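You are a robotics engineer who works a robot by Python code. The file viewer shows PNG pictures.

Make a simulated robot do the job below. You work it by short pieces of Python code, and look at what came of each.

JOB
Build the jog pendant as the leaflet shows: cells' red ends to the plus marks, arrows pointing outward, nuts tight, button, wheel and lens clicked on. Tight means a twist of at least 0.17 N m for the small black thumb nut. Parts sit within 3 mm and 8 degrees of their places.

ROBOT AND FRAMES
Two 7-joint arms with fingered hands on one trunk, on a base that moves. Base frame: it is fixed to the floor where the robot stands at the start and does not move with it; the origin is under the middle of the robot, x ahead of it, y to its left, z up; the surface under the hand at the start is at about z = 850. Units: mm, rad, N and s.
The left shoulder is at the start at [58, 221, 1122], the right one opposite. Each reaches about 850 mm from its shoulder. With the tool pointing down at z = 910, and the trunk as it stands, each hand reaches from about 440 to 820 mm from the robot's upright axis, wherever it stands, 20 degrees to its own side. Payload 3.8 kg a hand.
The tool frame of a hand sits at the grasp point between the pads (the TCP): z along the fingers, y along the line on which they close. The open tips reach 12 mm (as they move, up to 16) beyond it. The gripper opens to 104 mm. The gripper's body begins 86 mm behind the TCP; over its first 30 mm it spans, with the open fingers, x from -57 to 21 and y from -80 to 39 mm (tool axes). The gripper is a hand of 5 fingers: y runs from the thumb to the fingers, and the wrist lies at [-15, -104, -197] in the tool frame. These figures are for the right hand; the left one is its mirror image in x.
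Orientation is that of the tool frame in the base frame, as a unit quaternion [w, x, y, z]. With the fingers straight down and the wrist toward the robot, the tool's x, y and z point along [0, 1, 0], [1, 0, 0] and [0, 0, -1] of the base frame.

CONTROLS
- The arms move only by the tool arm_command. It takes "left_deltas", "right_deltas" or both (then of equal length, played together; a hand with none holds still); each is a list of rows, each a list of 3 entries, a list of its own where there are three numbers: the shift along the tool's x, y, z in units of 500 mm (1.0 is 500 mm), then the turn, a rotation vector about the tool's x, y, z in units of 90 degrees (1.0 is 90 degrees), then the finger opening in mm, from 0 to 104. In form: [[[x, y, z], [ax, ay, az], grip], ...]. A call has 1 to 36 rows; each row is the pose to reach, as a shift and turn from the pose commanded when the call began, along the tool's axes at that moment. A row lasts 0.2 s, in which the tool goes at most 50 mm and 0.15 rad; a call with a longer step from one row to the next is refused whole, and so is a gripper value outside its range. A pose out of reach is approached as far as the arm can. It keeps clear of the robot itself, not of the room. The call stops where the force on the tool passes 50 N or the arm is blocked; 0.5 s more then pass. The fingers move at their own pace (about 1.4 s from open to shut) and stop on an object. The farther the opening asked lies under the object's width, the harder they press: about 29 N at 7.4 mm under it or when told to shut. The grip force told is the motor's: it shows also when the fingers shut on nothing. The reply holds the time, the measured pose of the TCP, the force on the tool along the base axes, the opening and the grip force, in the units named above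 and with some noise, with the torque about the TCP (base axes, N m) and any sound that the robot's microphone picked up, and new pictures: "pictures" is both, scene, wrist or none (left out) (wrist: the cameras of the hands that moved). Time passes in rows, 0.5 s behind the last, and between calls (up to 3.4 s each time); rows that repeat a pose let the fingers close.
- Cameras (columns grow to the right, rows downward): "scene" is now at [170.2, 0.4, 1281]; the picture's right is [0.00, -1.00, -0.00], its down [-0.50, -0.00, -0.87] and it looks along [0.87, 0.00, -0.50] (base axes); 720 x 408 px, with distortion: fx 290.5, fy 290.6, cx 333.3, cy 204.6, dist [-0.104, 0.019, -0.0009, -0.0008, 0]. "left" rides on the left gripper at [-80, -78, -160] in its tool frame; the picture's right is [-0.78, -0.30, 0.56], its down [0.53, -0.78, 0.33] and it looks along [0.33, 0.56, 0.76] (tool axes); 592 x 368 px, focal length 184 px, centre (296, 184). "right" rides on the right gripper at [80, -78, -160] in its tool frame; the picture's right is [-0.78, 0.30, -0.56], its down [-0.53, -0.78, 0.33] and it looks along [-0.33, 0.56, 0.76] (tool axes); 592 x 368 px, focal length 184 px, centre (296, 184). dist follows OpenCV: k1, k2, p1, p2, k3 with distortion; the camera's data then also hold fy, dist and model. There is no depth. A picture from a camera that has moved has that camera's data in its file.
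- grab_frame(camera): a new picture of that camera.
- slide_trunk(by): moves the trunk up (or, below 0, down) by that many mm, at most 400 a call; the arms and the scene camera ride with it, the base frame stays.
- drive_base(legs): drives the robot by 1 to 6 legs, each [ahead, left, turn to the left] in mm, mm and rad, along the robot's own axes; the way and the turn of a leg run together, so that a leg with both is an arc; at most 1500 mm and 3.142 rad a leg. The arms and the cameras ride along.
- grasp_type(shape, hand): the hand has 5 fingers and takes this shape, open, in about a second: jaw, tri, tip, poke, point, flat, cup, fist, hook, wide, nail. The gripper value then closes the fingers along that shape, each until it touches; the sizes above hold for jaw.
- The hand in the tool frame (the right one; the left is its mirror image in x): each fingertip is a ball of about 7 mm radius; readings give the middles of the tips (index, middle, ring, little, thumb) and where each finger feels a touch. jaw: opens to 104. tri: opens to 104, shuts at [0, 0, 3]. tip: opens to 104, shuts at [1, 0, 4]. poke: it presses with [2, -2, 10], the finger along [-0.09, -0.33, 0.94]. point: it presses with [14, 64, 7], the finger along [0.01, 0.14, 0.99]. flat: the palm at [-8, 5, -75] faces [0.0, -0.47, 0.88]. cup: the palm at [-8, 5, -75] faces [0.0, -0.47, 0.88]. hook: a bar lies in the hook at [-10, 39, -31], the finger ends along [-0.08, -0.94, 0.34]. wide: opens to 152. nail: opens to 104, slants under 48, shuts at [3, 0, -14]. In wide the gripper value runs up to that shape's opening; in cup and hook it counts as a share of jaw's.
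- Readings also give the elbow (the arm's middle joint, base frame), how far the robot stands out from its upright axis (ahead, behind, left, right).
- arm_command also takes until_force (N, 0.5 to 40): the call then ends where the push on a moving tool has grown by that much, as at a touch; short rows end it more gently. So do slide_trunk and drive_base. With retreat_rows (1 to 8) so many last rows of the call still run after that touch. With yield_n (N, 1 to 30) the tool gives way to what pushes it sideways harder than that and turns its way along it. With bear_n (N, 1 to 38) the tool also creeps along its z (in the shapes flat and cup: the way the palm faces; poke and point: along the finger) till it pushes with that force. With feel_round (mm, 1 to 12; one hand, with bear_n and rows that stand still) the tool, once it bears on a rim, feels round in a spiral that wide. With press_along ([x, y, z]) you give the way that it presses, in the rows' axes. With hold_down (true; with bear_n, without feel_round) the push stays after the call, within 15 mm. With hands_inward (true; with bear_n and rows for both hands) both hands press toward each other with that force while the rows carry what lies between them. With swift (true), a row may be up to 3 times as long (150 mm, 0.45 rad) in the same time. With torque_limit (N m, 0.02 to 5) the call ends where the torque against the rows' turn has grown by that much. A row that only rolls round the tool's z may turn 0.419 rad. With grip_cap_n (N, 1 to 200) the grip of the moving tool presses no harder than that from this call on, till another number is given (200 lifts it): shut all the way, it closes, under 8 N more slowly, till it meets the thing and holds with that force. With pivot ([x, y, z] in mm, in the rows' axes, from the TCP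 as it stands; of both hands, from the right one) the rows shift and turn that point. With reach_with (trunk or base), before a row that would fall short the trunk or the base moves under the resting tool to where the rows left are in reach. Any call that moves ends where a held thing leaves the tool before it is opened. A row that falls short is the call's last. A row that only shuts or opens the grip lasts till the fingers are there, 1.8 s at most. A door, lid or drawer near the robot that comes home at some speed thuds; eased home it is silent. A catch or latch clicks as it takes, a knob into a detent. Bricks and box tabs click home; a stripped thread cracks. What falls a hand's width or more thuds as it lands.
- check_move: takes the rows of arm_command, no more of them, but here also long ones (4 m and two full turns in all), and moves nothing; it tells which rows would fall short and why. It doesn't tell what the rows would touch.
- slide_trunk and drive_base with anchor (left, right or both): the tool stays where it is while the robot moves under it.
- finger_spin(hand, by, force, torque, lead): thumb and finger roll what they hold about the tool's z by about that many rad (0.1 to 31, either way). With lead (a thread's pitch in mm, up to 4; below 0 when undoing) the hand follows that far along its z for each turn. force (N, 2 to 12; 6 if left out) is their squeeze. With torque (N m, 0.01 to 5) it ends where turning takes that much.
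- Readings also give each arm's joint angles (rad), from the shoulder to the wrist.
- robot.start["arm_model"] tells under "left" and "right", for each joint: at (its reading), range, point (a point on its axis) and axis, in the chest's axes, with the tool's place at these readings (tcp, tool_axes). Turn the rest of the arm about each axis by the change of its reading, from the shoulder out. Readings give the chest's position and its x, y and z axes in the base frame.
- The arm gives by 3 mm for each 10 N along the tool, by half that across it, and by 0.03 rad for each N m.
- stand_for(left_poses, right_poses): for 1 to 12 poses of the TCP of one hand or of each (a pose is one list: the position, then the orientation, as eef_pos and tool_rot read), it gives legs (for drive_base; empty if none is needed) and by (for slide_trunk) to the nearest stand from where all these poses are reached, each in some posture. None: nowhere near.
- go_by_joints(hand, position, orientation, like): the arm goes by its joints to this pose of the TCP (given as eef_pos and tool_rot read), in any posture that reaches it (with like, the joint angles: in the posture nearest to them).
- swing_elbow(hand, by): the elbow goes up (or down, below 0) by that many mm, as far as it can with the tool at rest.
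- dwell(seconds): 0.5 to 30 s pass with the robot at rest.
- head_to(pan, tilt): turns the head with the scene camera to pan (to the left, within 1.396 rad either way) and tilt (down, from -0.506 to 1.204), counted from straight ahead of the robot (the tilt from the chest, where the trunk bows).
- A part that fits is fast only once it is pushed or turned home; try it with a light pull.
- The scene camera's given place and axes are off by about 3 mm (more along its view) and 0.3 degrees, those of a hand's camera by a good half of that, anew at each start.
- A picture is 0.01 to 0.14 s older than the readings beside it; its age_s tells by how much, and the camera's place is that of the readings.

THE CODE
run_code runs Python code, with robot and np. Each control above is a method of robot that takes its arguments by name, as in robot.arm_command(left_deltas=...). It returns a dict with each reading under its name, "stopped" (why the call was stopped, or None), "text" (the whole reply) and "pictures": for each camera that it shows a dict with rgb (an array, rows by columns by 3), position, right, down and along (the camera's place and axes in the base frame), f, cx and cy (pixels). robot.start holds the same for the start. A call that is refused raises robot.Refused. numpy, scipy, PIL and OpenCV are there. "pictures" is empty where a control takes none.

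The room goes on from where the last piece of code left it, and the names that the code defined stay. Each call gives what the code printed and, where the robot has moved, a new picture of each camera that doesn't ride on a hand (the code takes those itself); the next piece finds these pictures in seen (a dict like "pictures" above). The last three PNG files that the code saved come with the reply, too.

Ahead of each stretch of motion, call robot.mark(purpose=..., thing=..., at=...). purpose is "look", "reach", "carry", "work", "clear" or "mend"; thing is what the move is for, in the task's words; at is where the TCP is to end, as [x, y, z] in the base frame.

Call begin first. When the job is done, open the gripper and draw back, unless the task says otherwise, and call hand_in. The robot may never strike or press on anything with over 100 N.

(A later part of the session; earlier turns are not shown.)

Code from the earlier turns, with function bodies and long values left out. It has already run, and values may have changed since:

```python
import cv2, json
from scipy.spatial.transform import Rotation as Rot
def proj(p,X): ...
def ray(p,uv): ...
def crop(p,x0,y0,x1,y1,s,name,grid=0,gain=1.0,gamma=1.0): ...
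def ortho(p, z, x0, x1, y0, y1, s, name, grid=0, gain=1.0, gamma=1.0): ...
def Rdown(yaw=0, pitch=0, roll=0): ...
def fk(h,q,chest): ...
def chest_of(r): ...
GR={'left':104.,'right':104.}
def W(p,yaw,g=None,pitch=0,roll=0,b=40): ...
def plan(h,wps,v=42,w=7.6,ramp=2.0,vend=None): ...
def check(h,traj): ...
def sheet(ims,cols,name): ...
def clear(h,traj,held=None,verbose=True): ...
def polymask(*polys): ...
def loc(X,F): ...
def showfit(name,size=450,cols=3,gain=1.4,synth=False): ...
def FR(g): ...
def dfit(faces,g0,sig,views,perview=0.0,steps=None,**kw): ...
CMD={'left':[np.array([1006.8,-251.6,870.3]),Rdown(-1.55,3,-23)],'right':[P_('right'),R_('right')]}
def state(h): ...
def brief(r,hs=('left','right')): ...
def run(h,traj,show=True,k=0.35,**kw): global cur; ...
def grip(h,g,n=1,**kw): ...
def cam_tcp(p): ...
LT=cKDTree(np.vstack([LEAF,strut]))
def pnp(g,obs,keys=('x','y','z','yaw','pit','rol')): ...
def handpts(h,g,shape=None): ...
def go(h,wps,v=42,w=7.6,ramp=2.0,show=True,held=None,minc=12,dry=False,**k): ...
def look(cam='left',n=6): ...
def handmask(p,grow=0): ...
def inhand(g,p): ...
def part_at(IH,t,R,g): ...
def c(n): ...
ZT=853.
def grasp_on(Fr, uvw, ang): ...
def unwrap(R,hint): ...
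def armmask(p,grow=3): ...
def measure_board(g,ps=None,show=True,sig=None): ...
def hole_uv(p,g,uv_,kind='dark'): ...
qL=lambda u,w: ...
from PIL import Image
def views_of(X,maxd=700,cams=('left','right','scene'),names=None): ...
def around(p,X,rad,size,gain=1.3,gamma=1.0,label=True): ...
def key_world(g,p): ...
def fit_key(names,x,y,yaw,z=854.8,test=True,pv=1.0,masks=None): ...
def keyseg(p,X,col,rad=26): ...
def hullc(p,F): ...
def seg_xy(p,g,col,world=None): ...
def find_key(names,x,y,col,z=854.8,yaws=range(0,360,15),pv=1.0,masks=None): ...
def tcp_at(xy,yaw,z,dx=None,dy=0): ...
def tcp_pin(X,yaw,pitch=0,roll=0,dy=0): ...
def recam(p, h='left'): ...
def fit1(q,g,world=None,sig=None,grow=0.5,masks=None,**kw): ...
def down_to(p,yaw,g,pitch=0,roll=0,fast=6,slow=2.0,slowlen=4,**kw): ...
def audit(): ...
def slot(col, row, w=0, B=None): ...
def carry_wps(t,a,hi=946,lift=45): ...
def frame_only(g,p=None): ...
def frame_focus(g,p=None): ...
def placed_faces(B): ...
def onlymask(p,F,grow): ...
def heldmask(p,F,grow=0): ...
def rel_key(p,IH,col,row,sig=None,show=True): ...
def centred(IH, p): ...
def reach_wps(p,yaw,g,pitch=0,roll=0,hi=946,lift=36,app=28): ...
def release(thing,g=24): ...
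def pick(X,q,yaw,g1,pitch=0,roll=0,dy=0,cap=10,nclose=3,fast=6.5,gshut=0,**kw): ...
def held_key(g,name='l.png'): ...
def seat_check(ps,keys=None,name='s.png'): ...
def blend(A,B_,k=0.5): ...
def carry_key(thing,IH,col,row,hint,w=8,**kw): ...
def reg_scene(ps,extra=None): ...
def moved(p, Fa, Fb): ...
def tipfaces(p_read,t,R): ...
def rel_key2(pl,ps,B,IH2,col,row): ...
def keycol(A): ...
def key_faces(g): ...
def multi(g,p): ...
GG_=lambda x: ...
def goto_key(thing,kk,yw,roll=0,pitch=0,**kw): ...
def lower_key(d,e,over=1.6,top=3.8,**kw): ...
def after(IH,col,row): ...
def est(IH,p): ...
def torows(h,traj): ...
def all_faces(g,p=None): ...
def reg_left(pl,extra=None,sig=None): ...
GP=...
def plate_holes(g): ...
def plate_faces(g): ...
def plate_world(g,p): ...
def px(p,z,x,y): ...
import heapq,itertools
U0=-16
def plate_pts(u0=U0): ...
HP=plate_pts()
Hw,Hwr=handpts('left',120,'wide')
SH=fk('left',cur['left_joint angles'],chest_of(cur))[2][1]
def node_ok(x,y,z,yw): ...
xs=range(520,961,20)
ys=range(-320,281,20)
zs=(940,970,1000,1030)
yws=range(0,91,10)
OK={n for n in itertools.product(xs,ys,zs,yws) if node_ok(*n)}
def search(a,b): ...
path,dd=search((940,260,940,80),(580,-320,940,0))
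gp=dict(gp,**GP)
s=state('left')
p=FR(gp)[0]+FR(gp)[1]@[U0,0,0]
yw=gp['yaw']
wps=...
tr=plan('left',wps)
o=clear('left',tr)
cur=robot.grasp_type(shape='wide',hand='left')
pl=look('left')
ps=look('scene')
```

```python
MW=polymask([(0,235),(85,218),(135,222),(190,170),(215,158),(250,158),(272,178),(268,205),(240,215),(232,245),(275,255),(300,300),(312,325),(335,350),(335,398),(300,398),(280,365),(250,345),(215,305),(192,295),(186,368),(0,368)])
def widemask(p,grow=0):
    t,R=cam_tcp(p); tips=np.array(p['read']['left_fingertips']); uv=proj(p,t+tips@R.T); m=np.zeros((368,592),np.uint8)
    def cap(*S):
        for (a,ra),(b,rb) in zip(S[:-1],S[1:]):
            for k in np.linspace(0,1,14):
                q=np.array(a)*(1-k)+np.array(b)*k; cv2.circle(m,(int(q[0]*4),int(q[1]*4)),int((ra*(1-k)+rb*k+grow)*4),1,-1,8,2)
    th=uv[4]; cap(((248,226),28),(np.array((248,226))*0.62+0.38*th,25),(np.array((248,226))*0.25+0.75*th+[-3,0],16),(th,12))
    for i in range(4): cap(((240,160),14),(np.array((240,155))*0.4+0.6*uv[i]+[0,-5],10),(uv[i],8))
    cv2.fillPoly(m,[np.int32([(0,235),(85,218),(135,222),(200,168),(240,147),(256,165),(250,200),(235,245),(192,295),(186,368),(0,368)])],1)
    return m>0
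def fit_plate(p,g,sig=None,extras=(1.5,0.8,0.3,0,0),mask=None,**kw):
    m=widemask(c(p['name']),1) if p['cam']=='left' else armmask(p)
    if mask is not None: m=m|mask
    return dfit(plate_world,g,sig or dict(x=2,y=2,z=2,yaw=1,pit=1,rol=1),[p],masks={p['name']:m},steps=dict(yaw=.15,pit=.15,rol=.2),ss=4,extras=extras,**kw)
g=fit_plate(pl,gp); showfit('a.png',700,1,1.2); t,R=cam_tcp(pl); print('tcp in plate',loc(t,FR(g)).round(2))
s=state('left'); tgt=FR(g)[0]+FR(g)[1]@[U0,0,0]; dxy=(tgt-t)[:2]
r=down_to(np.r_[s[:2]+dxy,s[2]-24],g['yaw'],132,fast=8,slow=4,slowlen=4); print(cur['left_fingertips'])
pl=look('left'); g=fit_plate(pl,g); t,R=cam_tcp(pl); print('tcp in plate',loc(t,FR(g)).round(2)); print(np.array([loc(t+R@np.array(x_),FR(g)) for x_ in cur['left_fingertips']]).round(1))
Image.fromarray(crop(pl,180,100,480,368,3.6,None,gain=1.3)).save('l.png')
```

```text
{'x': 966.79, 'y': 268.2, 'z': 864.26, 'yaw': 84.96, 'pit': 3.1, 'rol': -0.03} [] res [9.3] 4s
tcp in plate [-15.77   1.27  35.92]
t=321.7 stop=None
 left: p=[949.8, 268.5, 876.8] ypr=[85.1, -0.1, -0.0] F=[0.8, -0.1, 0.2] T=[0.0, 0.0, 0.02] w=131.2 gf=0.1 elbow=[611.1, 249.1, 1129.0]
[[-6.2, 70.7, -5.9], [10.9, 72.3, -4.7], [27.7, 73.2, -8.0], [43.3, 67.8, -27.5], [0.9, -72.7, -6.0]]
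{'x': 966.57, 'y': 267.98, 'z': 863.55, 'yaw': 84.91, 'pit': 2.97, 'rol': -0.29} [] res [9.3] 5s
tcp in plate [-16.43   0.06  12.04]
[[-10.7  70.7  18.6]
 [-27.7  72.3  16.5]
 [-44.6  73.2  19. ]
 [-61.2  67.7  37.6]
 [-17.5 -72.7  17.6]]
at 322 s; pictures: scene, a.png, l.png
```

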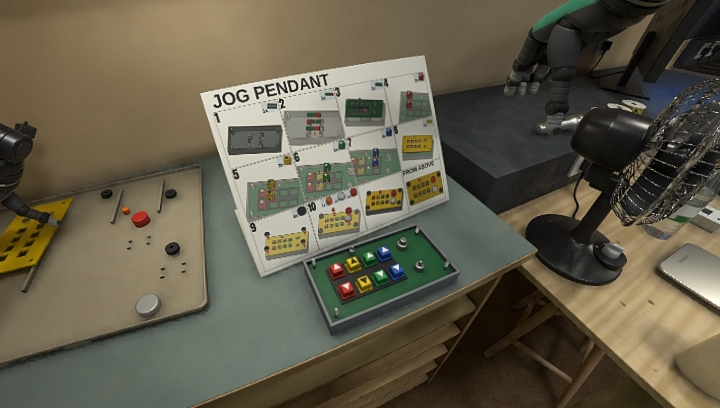

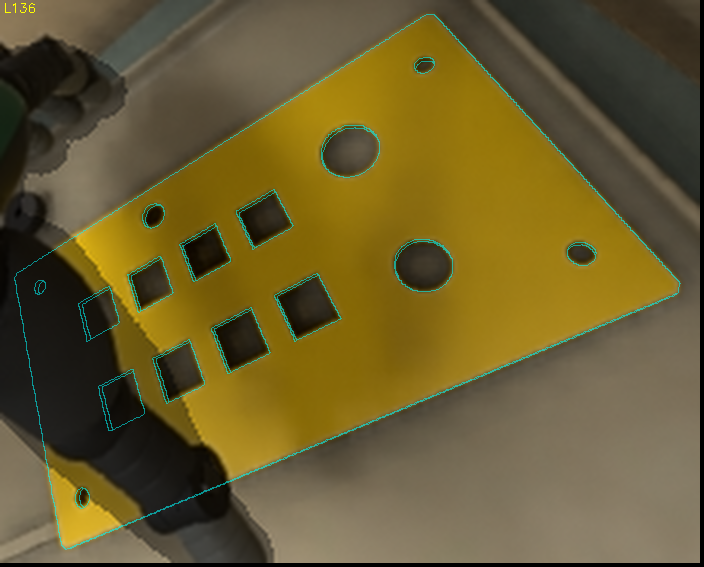

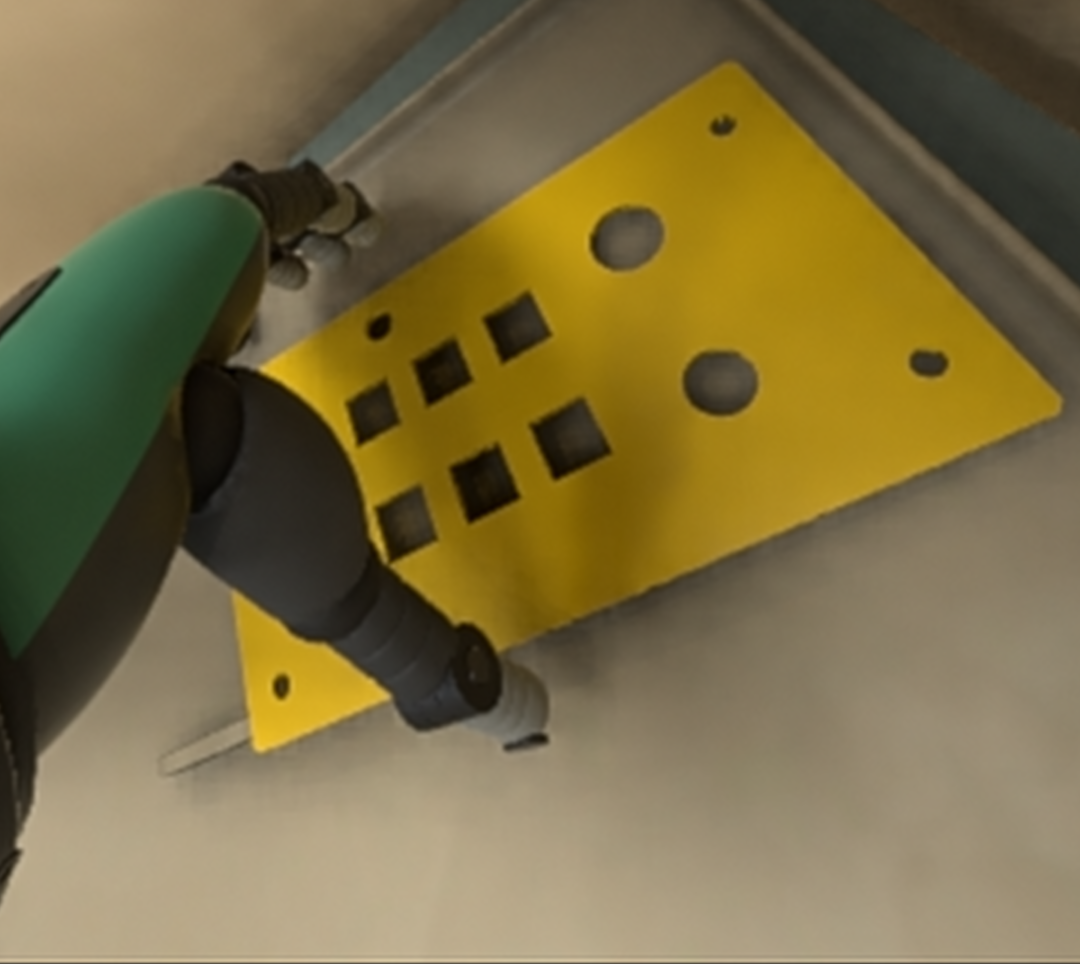

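```python
s=state('left'); dv=FR(g)[1]@np.array([0,0.7,0])
r=down_to(np.r_[s[:2]+dv[:2],s[2]-15.5],g['yaw'],128,fast=5,slow=2,slowlen=4,until_force=3,k=0.15); print(cur['left_fingertips'])
pl=look('left'); g=fit_plate(pl,g); t,R=cam_tcp(pl); print('tcp in plate',loc(t,FR(g)).round(2)); print(np.array([loc(t+R@np.array(x_),FR(g)) for x_ in cur['left_fingertips']]).round(1))
Image.fromarray(crop(pl,180,100,480,368,3.6,None,gain=1.3)).save('l.png')
```

```text
t=323.2 stop=None
 left: p=[950.6, 269.9, 861.5] ypr=[85.1, -0.1, -0.0] F=[-0.4, -0.2, 0.1] T=[-0.02, 0.02, 0.01] w=130.5 gf=0.1 elbow=[612.2, 243.4, 1122.9]
[[-6.2, 70.7, -5.9], [11.6, 70.5, -4.4], [26.8, 72.0, -7.1], [43.1, 66.8, -25.8], [-0.1, -73.7, -7.0]]
{'x': 967.97, 'y': 270.85, 'z': 864.0, 'yaw': 84.4, 'pit': 3.25, 'rol': 1.08} [] res [13.5] 6s
tcp in plate [-17.01  -1.66  -3.33]
[[-11.9  69.2   1.5]
 [-29.5  68.8  -1. ]
 [-44.9  70.2   0.9]
 [-62.2  65.1  18.7]
 [-16.6 -75.2   5.1]]
at 323 s; pictures: scene, l.png
```

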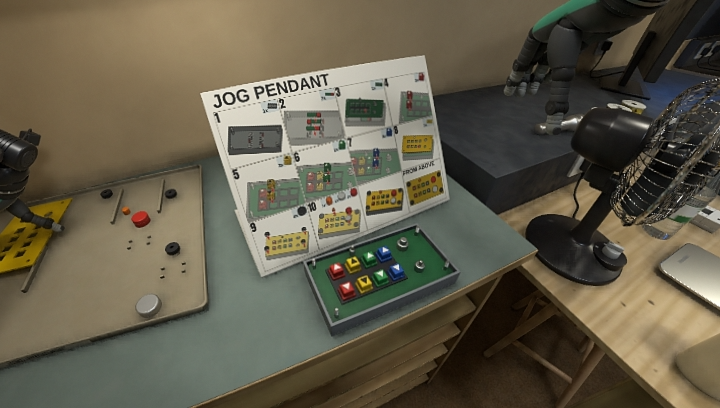

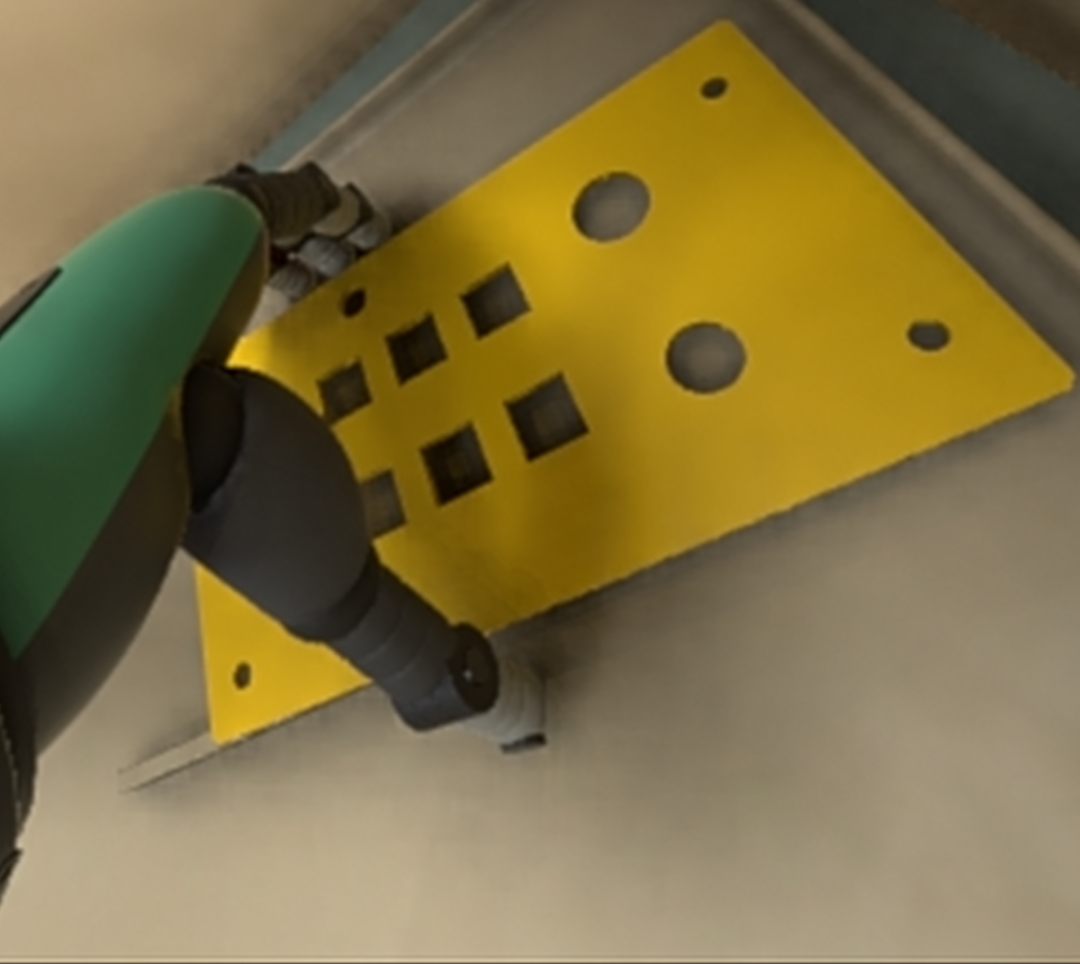

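```python
g=dict(g,x=967,y=268.5,z=863.8,yaw=84.93,pit=3.05,rol=0)
g=fit_plate(pl,g,sig=dict(x=2,y=2,z=2,yaw=.3,pit=.3,rol=.3),extras=(3,2,1.5,0.8,0.3,0,0)); t,R=cam_tcp(pl); print('tcp in plate',loc(t,FR(g)).round(2)); print(np.array([loc(t+R@np.array(x_),FR(g)) for x_ in cur['left_fingertips']]).round(1)); showfit('a.png',700,1,1.2)
```

```text
{'x': 967.91, 'y': 271.52, 'z': 864.13, 'yaw': 84.08, 'pit': 3.02, 'rol': 0.26} [] res [9.9] 9s
tcp in plate [-16.88  -2.37  -3.39]
[[-12.1  68.4   2.4]
 [-29.8  67.9   0. ]
 [-45.1  69.2   1.9]
 [-62.3  63.8  19.8]
 [-16.  -76.    4. ]]
at 323 s; pictures: a.png
```

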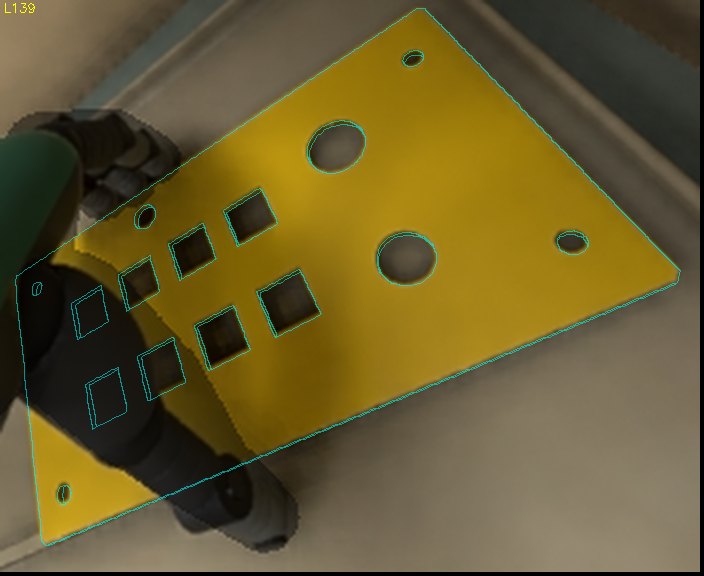

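```python
s=state('left'); dv=FR(g)[1]@np.array([0,3.0,0]); e_=s.copy(); e_[:2]+=dv[:2]; e_[3]=g['yaw']+0.1; m_=(s+e_)/2; e2=e_.copy(); e2[6]=104
r=run('left',np.array([m_,e_,e_,e2,e2,e2]),grip_cap_n=12,k=0.15); print(cur['left_fingertips'])
pl=look('left'); g=fit_plate(pl,g,extras=(3,2,1.5,0.8,0.3,0,0)); t,R=cam_tcp(pl); print('tcp in plate',loc(t,FR(g)).round(2)); print(np.array([loc(t+R@np.array(x_),FR(g)) for x_ in cur['left_fingertips']]).round(1))
print([None if x_ is None else loc(t+R@np.array(x_),FR(g)).round(1).tolist() for x_ in cur.get('left_touch',[])])
Image.fromarray(crop(pl,180,100,480,368,3.6,None,gain=1.3)).save('l.png')
```

```text
t=325.4 stop=None
 left: p=[950.6, 271.8, 862.0] ypr=[83.9, 0.2, 0.1] F=[1.1, 0.7, 1.2] T=[0.02, -0.01, -0.08] w=116.4 gf=12.0 elbow=[612.2, 246.9, 1123.1]
 EXTRA: left_mean force: [0.52, -0.02, 1.25] | left_touch: [[-6.2, 60.1, -2.0], [10.8, 59.9, 0.0], [27.7, 59.9, -3.2], -, [0.0, -59.7, -2.4]] | right_mean force: [0.12, 0.07, 0.15]
[[-5.6, 64.5, -0.7], [10.7, 64.9, -0.4], [27.9, 65.2, -2.3], [42.5, 58.5, -20.2], [-0.5, -64.7, -1.8]]
{'x': 968.84, 'y': 271.39, 'z': 863.89, 'yaw': 84.44, 'pit': 3.04, 'rol': -0.22} [] res [9.2] 7s
tcp in plate [-17.4   -0.31  -1.96]
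[[-11.4  64.1  -0.5]
 [-27.6  64.7  -1.6]
 [-44.9  65.1  -0.6]
 [-60.4  58.4  16.5]
 [-17.5 -65.   -0.6]]
[[-10.9, 59.7, 0.8], [-27.7, 59.7, -2.1], [-44.8, 59.8, 0.2], None, [-18.0, -60.0, 0.0]]
at 325 s; pictures: scene, l.png
```

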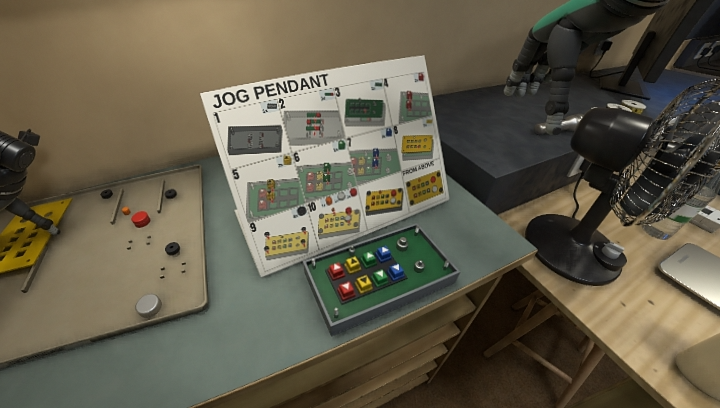

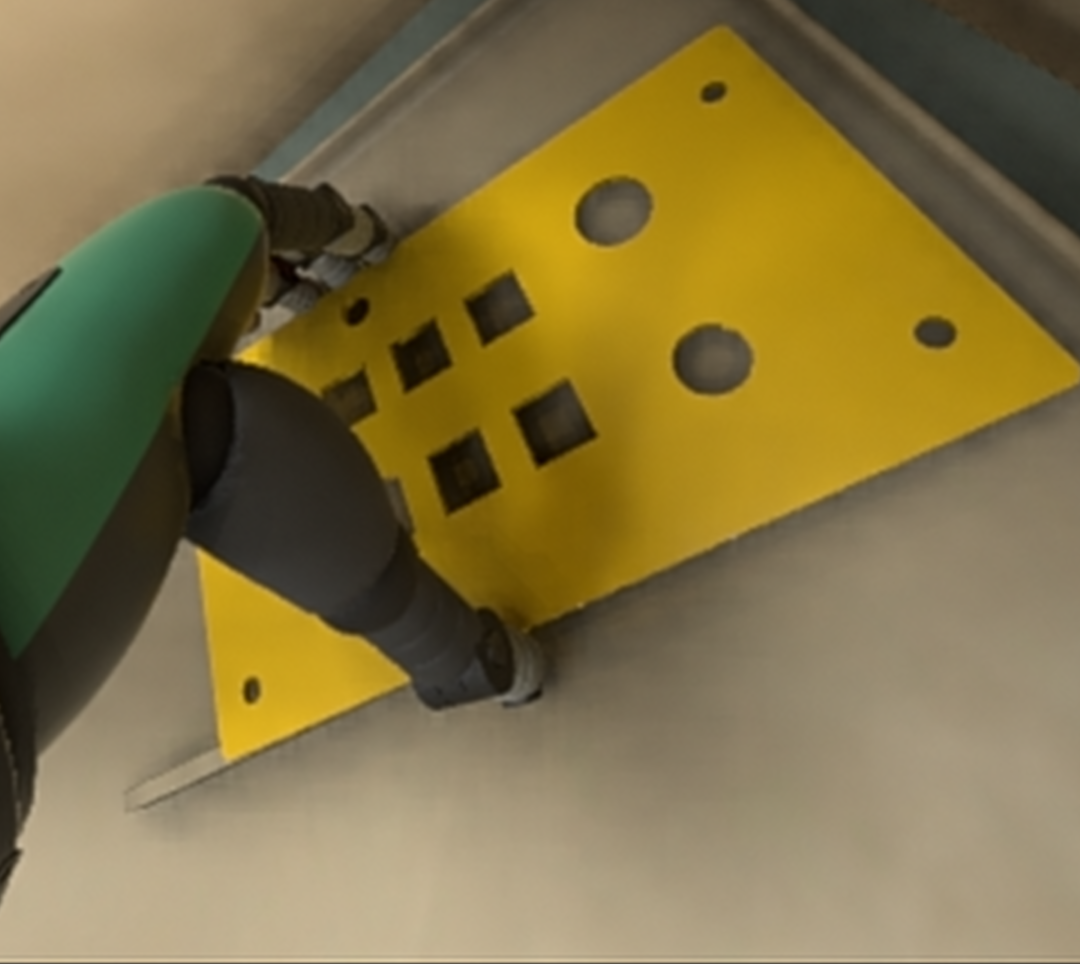

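```python
IHP0=inhand(g,pl)
robot.mark(purpose='carry',thing='yellow plate onto the studs',at=[574.8,-323.3,884.0])
s=state('left'); tr=[]
for dz in (2,5.5,10,15,19,21): t_=s.copy(); t_[2]+=dz; t_[0]-=0.15*dz; tr.append(t_)
r=run('left',np.array(tr),k=0.1); print(cur['left_fingertips'])
pl=look('left'); t,R=cam_tcp(pl); g=part_at(IHP0,t,R,g); g=fit_plate(pl,g,extras=(2,1.5,0.8,0.3,0,0)); print('tcp in plate',loc(t,FR(g)).round(2)); print(np.array([loc(t+R@np.array(x_),FR(g)) for x_ in cur['left_fingertips']]).round(1))
showfit('a.png',700,1,1.2)
```

```text
t=327.3 stop=stopped in row 6 (left hand): the held thing left the tool; the commanded pose is now the measured one
 left: p=[947.0, 272.4, 883.2] ypr=[84.2, -0.0, 0.0] F=[0.2, -0.2, 0.2] T=[-0.02, 0.0, -0.03] w=106.4 gf=12.1 elbow=[606.0, 253.9, 1130.7]
 EXTRA: stopped in row 6 (left hand): the held thing left the tool; the commanded pose is now the measured one
[[-6.2, 55.2, 3.4], [11.2, 61.0, 2.3], [27.0, 60.0, 0.5], [43.1, 57.1, -18.9], [0.1, -58.9, 0.5]]
{'x': 966.93, 'y': 276.2, 'z': 879.69, 'yaw': 84.14, 'pit': 4.61, 'rol': -1.76} [] res [17.3] 6s
tcp in plate [-18.96  -4.1    1.39]
[[-12.4  51.2   0.2]
 [-29.8  57.    0.1]
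 [-45.7  56.    0.6]
 [-63.3  52.6  18.6]
 [-19.1 -63.   -0.9]]
at 327 s; pictures: scene, a.png
```

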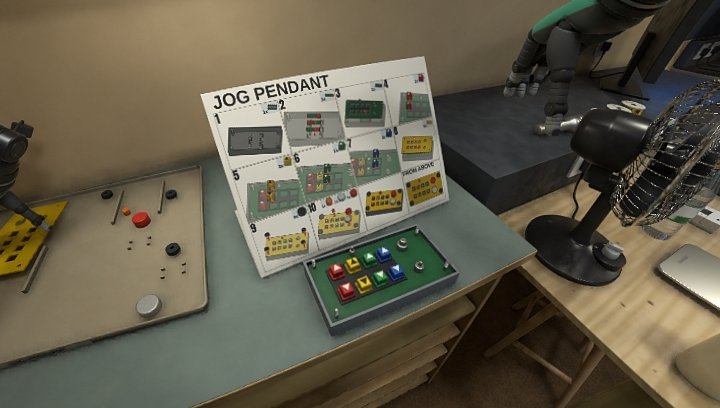

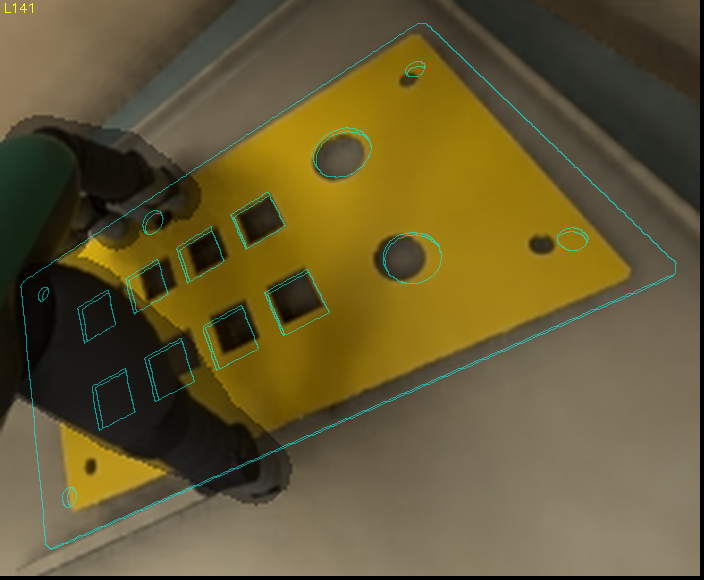

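```python
ps=look('scene')
sheet([crop(pl,180,90,480,340,3,None,gain=1.4,grid=20),crop(ps,0,180,120,300,6,None,gain=1.4)],2,'a.png')
o=ortho(pl,863,820,1100,190,400,3,'b.png',grid=20,gain=1.3)
```

```text
at 327 s; pictures: a.png, b.png
```

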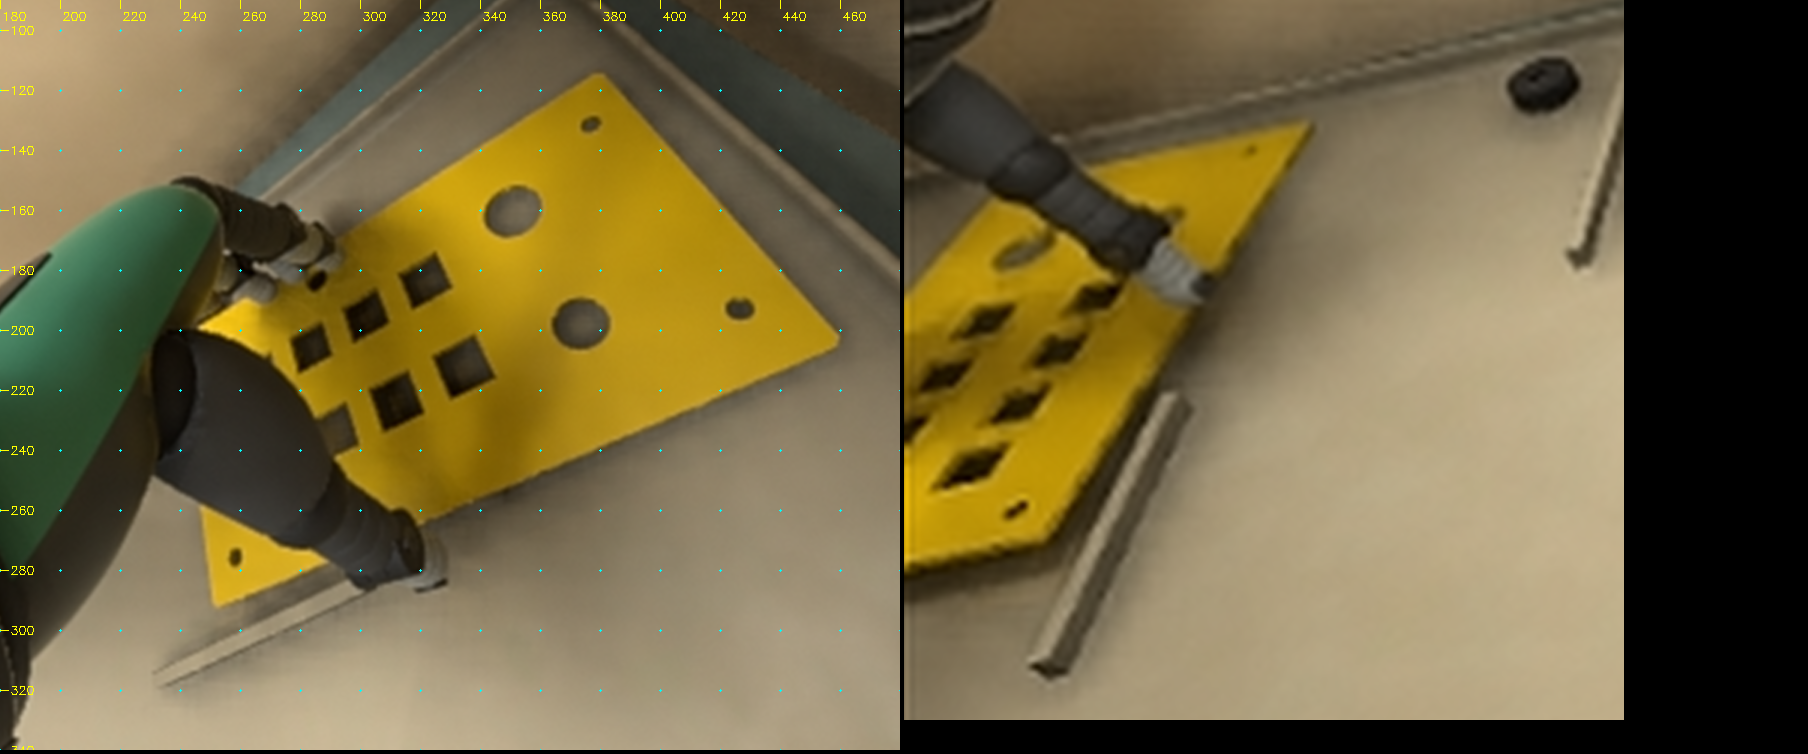

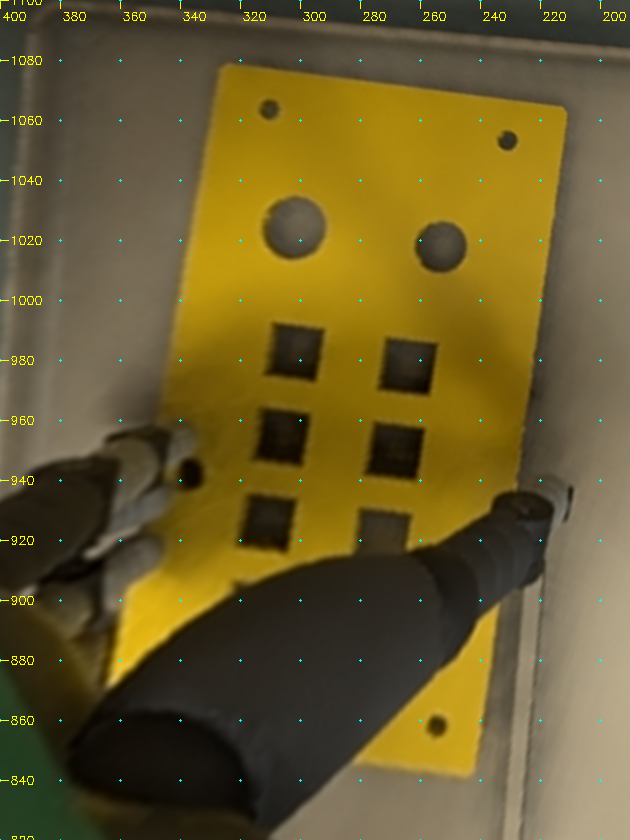

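```python
def px(p,z,x,y): return proj(p,np.array([x,y,z],float))
obs=[(pl,(96,41.1,0),px(pl,863,1063.5,310)),(pl,(96,-41.1,0),px(pl,863,1053.3,231)),(pl,(57,26,0),px(pl,863,1024,302)),(pl,(57,-24,0),px(pl,863,1017.7,253)),(pl,(-96,-46,0),px(pl,863,858,254.3)),(pl,(16,19,0),px(pl,863,982.7,301.7)),(pl,(16,-19,0),px(pl,863,977.7,264))]
g=pnp(g,obs)
g=fit_plate(pl,g,extras=(1.5,0.8,0.3,0,0)); showfit('a.png',700,1,1.2); gp=g
Cn=FR(g)[0]+np.array([[-110,-60,-2.6],[110,-60,-2.6],[110,60,-2.6],[-110,60,-2.6]])@FR(g)[1].T; print(Cn.round(1))
print({n:(FR(g)[0]+FR(g)[1]@[P.mean(0)[0],P.mean(0)[1],-1.3]).round(1).tolist() for n,P in plate_holes(g)})
```

```text
pnp {'x': 964.3, 'y': 285.2, 'z': 863.5, 'yaw': 82.5, 'pit': 3.0, 'rol': -0.4} 0.15
{'x': 964.42, 'y': 285.33, 'z': 863.88, 'yaw': 82.51, 'pit': 3.1, 'rol': -0.18} [] res [8.7] 4s
[[ 847.6  240.2  867.4]
 [1065.4  211.5  855.5]
 [1081.   330.5  855.2]
 [ 863.2  359.1  867. ]]
{'k0': [899.5, 313.0, 866.2], 'k1': [927.2, 309.4, 864.7], 'k2': [954.9, 305.7, 863.2], 'k3': [982.7, 302.1, 861.7], 'k4': [894.6, 275.3, 866.3], 'k5': [922.3, 271.7, 864.8], 'k6': [950.0, 268.1, 863.3], 'k7': [977.7, 264.4, 861.8], 's0': [863.3, 252.2, 867.9], 's1': [875.3, 343.4, 867.6], 's2': [1064.7, 313.6, 857.3], 's3': [1054.0, 232.1, 857.5], 'b': [1024.2, 303.7, 859.4], 'w': [1017.7, 254.1, 859.6], 'l': [942.8, 335.6, 864.0]}
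at 327 s; pictures: a.png
```

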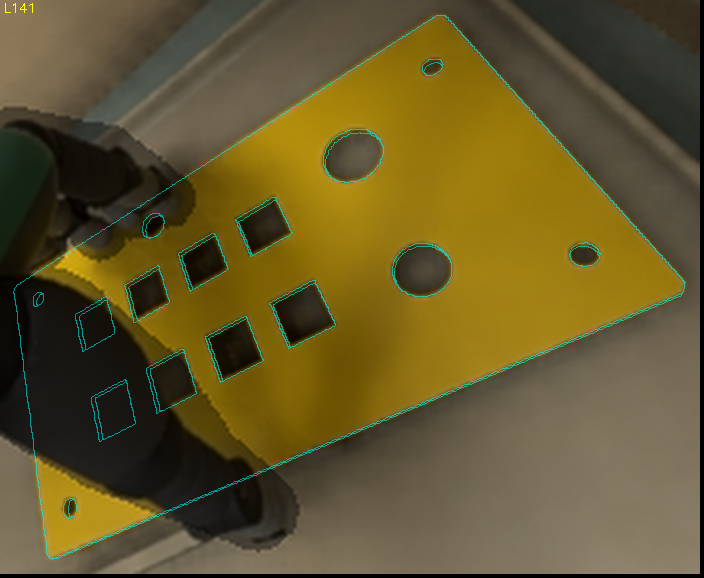

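```python
gp=g; tgt=FR(gp)[0]+FR(gp)[1]@[-12,0,0]
robot.mark(purpose='mend',thing='grip on the yellow plate, through its key holes',at=[float(tgt[0]),float(tgt[1]),860.0])
r=go('left',[W([tgt[0]-1,tgt[1]-3,897],gp['yaw'],104)],v=10)
cur=robot.grasp_type(shape='nail',hand='left'); GR['left']=104.; brief(cur,('left',)); print(cur['left_fingertips'])
r=go('left',[W([tgt[0],tgt[1],890],gp['yaw'],32)],v=2,ramp=1); r=grip('left',32,1); print(cur['left_fingertips'])
pl=look('left'); ps=look('scene')
sheet([crop(pl,220,130,360,270,5,None,gain=1.6,grid=20),crop(ps,0,170,90,260,7.7,None,gain=1.6)],2,'l.png')
```

```text
t=328.4 stop=None
 left: p=[951.6, 284.0, 896.9] ypr=[82.4, -0.0, 0.0] F=[0.1, -0.5, -0.7] T=[0.01, 0.02, 0.01] w=105.0 gf=0.0 elbow=[604.4, 252.6, 1133.1]
t=329.3 stop=None
 left: p=[951.7, 283.9, 896.8] ypr=[82.5, -0.0, 0.0] F=[-1.3, 0.1, 0.9] T=[0.01, 0.0, 0.0] w=98.6 gf=0.0 elbow=[604.4, 252.6, 1133.1]
[[-0.3, 57.7, 2.2], [8.4, -2.9, -45.1], [25.8, -7.9, -49.7], [36.3, -8.9, -54.7], [-0.7, -60.7, 2.1]]
t=330.9 stop=None
 left: p=[953.1, 286.5, 890.1] ypr=[82.4, -0.0, 0.0] F=[0.6, -0.1, -0.6] T=[0.03, 0.01, 0.03] w=34.1 gf=5.3 elbow=[604.2, 255.5, 1136.7]
t=331.5 stop=None
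 left: p=[953.3, 286.4, 890.4] ypr=[82.4, -0.0, 0.0] F=[-1.0, -0.6, 0.3] T=[0.0, -0.02, -0.05] w=32.9 gf=0.0 elbow=[604.2, 255.5, 1136.7]
 EXTRA: left_mean force: [-0.07, 0.02, -0.13] | right_mean force: [-0.08, 0.08, -0.08]
[[-2.7, 22.3, -13.7], [9.3, -3.9, -46.7], [25.1, -7.2, -56.2], [36.0, -8.5, -61.5], [-2.8, -23.7, -14.6]]
at 332 s; pictures: scene, l.png
```

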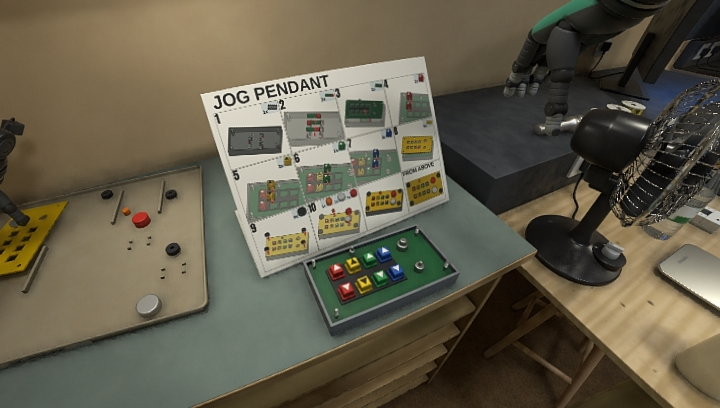

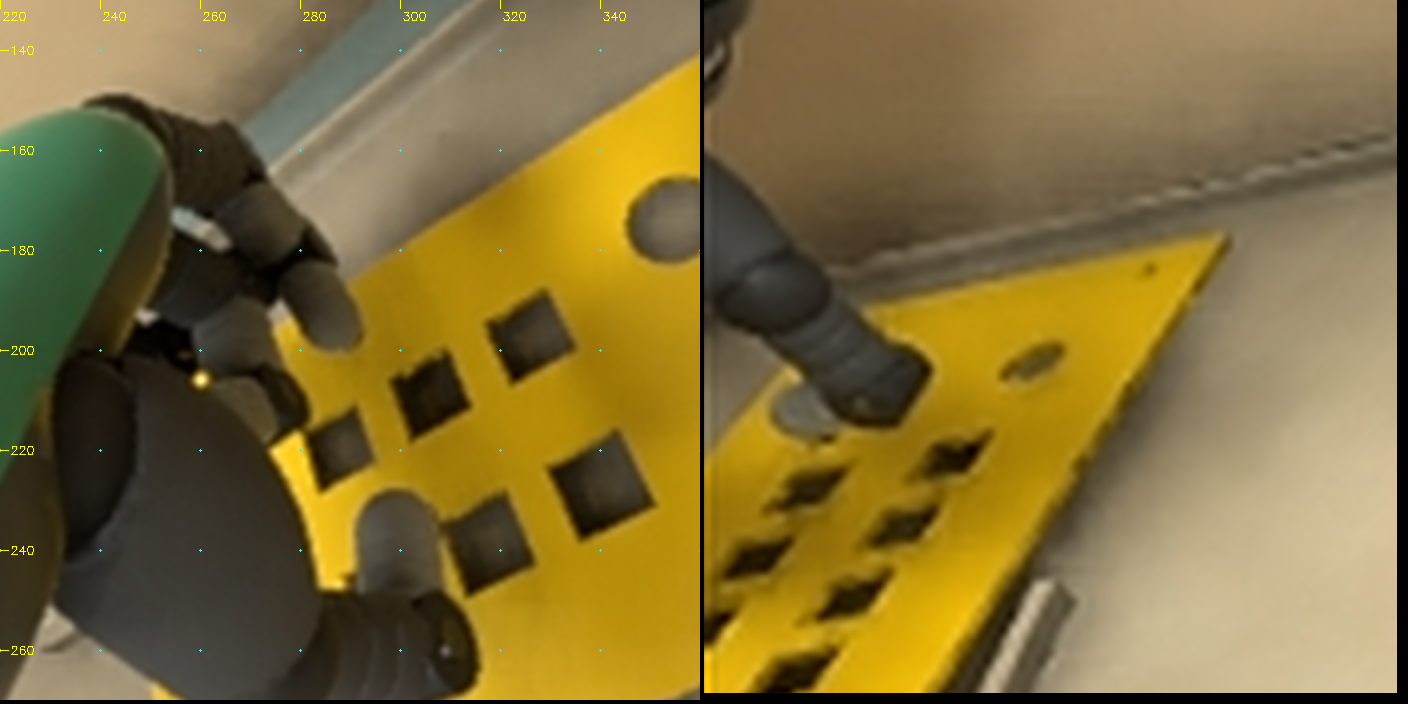

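```python
t,R=cam_tcp(pl)
def toolpt(p,uv,x):
    t,R=cam_tcp(p); d=R.T@ray(p,np.array(uv,float)); o=R.T@(p['position']-t); return (o+d*(x-o[0])/d[0]).round(1)
tips=np.array(cur['left_fingertips']); print(proj(pl,t+tips@R.T).round(1))
for nm,uv in dict(thumbIP=(303,259),thumb_mid=(299.5,244),idxDIP=(279,184),idxPIP=(263,167)).items(): print(nm,[toolpt(pl,uv,x_).tolist() for x_ in (-3,-6)])
pl=look('left',16)
Image.fromarray(crop(pl,255,160,335,275,9,None,gain=2.6,gamma=0.85,grid=10)).save('l.png')
ps=look('scene',16)
Image.fromarray(crop(ps,0,180,50,235,16,None,gain=2.2,gamma=0.85,grid=10)).save('s.png'); print(proj(ps,t+tips@R.T).round(1))
```

```text
[[287.2 194.5]
 [262.  215.6]
 [241.2 225.8]
 [227.5 232.2]
 [300.5 235.3]]
thumbIP [[-3.0, -45.3, -23.6], [-6.0, -46.6, -28.8]]
thumb_mid [[-3.0, -32.6, -21.5], [-6.0, -34.4, -26.9]]
idxDIP [[-3.0, 31.8, -24.1], [-6.0, 27.5, -29.4]]
idxPIP [[-3.0, 44.9, -44.2], [-6.0, 40.1, -48.7]]
[[-10.5 228.4]
 [-12.9 217.4]
 [-20.1 218.8]
 [-25.5 220.6]
 [ 13.7 223. ]]
at 332 s; pictures: l.png, s.png
```

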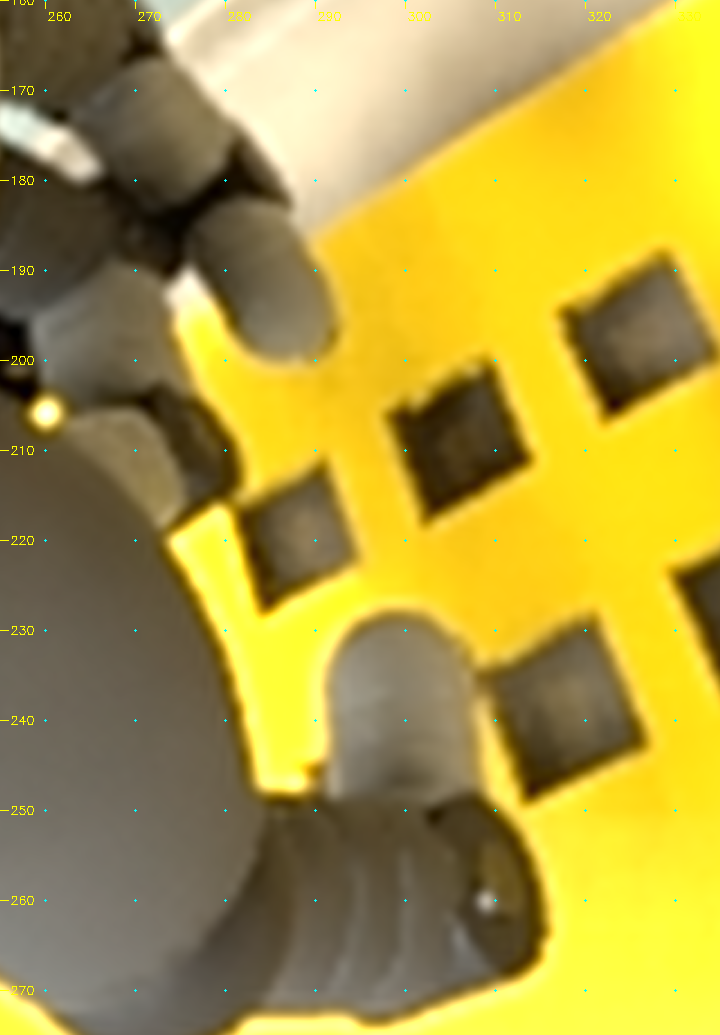

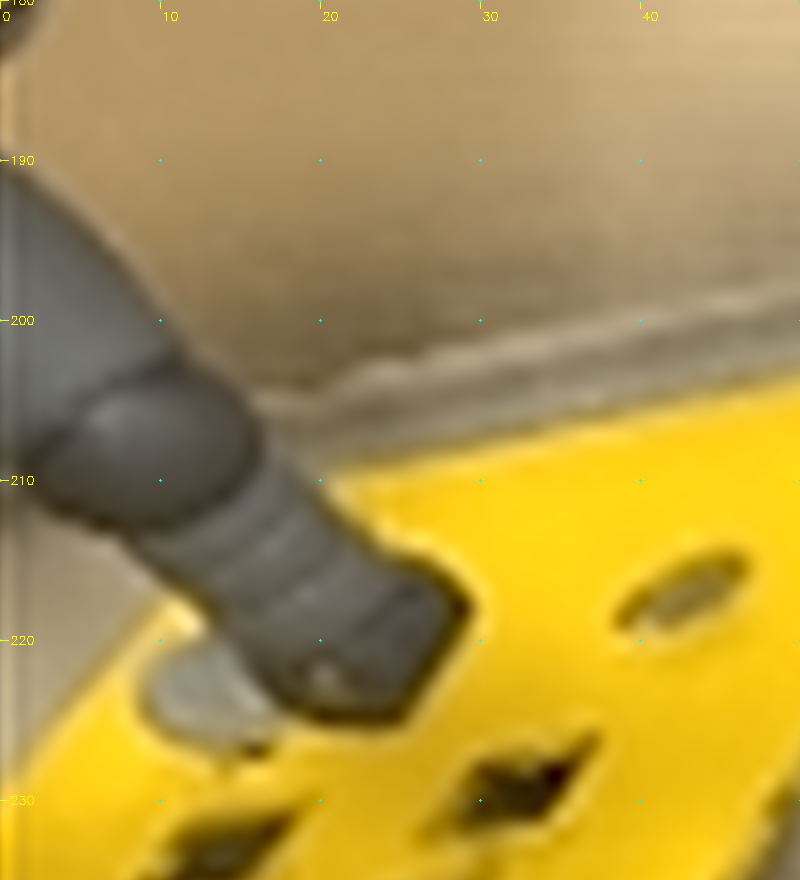

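```python
def nailmask(p,grow=0):
    t,R=cam_tcp(p); tips=np.array(p['read']['left_fingertips']); uv=proj(p,t+tips[[0,4]]@R.T); m=np.zeros((368,592),np.uint8)
    def cap(*S):
        for (a,ra),(b,rb) in zip(S[:-1],S[1:]):
            for k in np.linspace(0,1,14):
                q=np.array(a)*(1-k)+np.array(b)*k; cv2.circle(m,(int(q[0]*4),int(q[1]*4)),int((ra*(1-k)+rb*k+grow)*4),1,-1,8,2)
    i,th=uv
    cap(((243,162),14),(i+[-24,-27],11),(i+[-10,-14],10),(i,8)); cap(((255,225),28),(th+[-30,15],24),(th+[4,24],14)); cap((th+[1,18],10),(th,9.5))
    cv2.fillPoly(m,[np.int32([(250,175),(273,188),(284,212),(277,222),(245,205)])],1)
    cv2.fillPoly(m,[np.int32([(0,235),(85,218),(135,222),(200,168),(240,147),(256,165),(250,200),(235,245),(192,295),(186,368),(0,368)])],1)
    return m>0
def anymask(p,grow=1):
    sh=p['read']['left_shape']; return {'wide':widemask,'nail':nailmask}.get(sh,handmask)(p,grow)
def fit_plate(p,g,sig=None,extras=(1.5,0.8,0.3,0,0),mask=None,**kw):
    m=anymask(c(p['name']),1) if p['cam']=='left' else armmask(p)
    if mask is not None: m=m|mask
    return dfit(plate_world,g,sig or dict(x=2,y=2,z=2,yaw=1,pit=1,rol=1),[p],masks={p['name']:m},steps=dict(yaw=.15,pit=.15,rol=.2),ss=4,extras=extras,**kw)
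def prep(pl,g):
    t,R=cam_tcp(pl); print('tcp in plate',loc(t,FR(g)).round(2),'tips',np.array([loc(t+R@np.array(cur['left_fingertips'][i]),FR(g)) for i in(0,4)]).round(1).tolist(),'touch',[None if x_ is None else loc(t+R@np.array(x_),FR(g)).round(1).tolist() for x_ in cur.get('left_touch',[])],'tilt in tool',Rot.from_matrix(R.T@grasp_on(FR(g),(0,0,0),90)[1]).as_euler('xyz',degrees=True).round(1))
g=fit_plate(pl,gp); prep(pl,g); t,R=cam_tcp(pl)
o,Rt=grasp_on(FR(g),(12.6,0.7,-3.0),90); a=unwrap(Rt,82); p=o+CMD['left'][0]-t; print(p,a)
robot.mark(purpose='reach',thing='yellow plate, by the bridge between two key holes',at=(p-[0,0,7]).round(1).tolist())
r=go('left',[W(p+[0,0,12],a[0],None,a[1],a[2],b=8),W(p,a[0],None,a[1],a[2])],v=9); print(cur['left_fingertips'])
pl=look('left'); g=fit_plate(pl,g); prep(pl,g)
Image.fromarray(crop(pl,240,140,400,290,6,None,gain=1.7)).save('l.png')
```

```text
{'x': 964.96, 'y': 285.58, 'z': 863.02, 'yaw': 82.5, 'pit': 3.06, 'rol': -0.37} [] res [9.3] 5s
tcp in plate [-12.76   1.63  25.47] tips [[-10.8, 23.9, 39.4], [-10.7, -22.1, 40.1]] touch [] tilt in tool [ 0.3  2.9 -0. ]
[976.27 282.48 860.32] [82.51 -0.37  3.06]
t=333.3 stop=None
 left: p=[976.7, 283.3, 860.1] ypr=[82.6, -0.3, 3.0] F=[-0.2, 0.0, -0.7] T=[0.01, -0.04, 0.0] w=32.3 gf=0.0 elbow=[634.9, 202.9, 1116.2]
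[[-2.7, 22.3, -13.7], [9.3, -3.9, -46.7], [24.9, -6.8, -55.4], [36.0, -8.5, -61.5], [-2.8, -23.7, -14.6]]
{'x': 963.62, 'y': 283.99, 'z': 864.2, 'yaw': 82.64, 'pit': 3.46, 'rol': 0.53} [] res [10.8] 4s
tcp in plate [13.1   0.32 -2.92] tips [[15.7, 22.8, 10.5], [15.7, -23.2, 12.0]] touch [] tilt in tool [-0.8  0.5 -0. ]
at 333 s; pictures: scene, l.png
```

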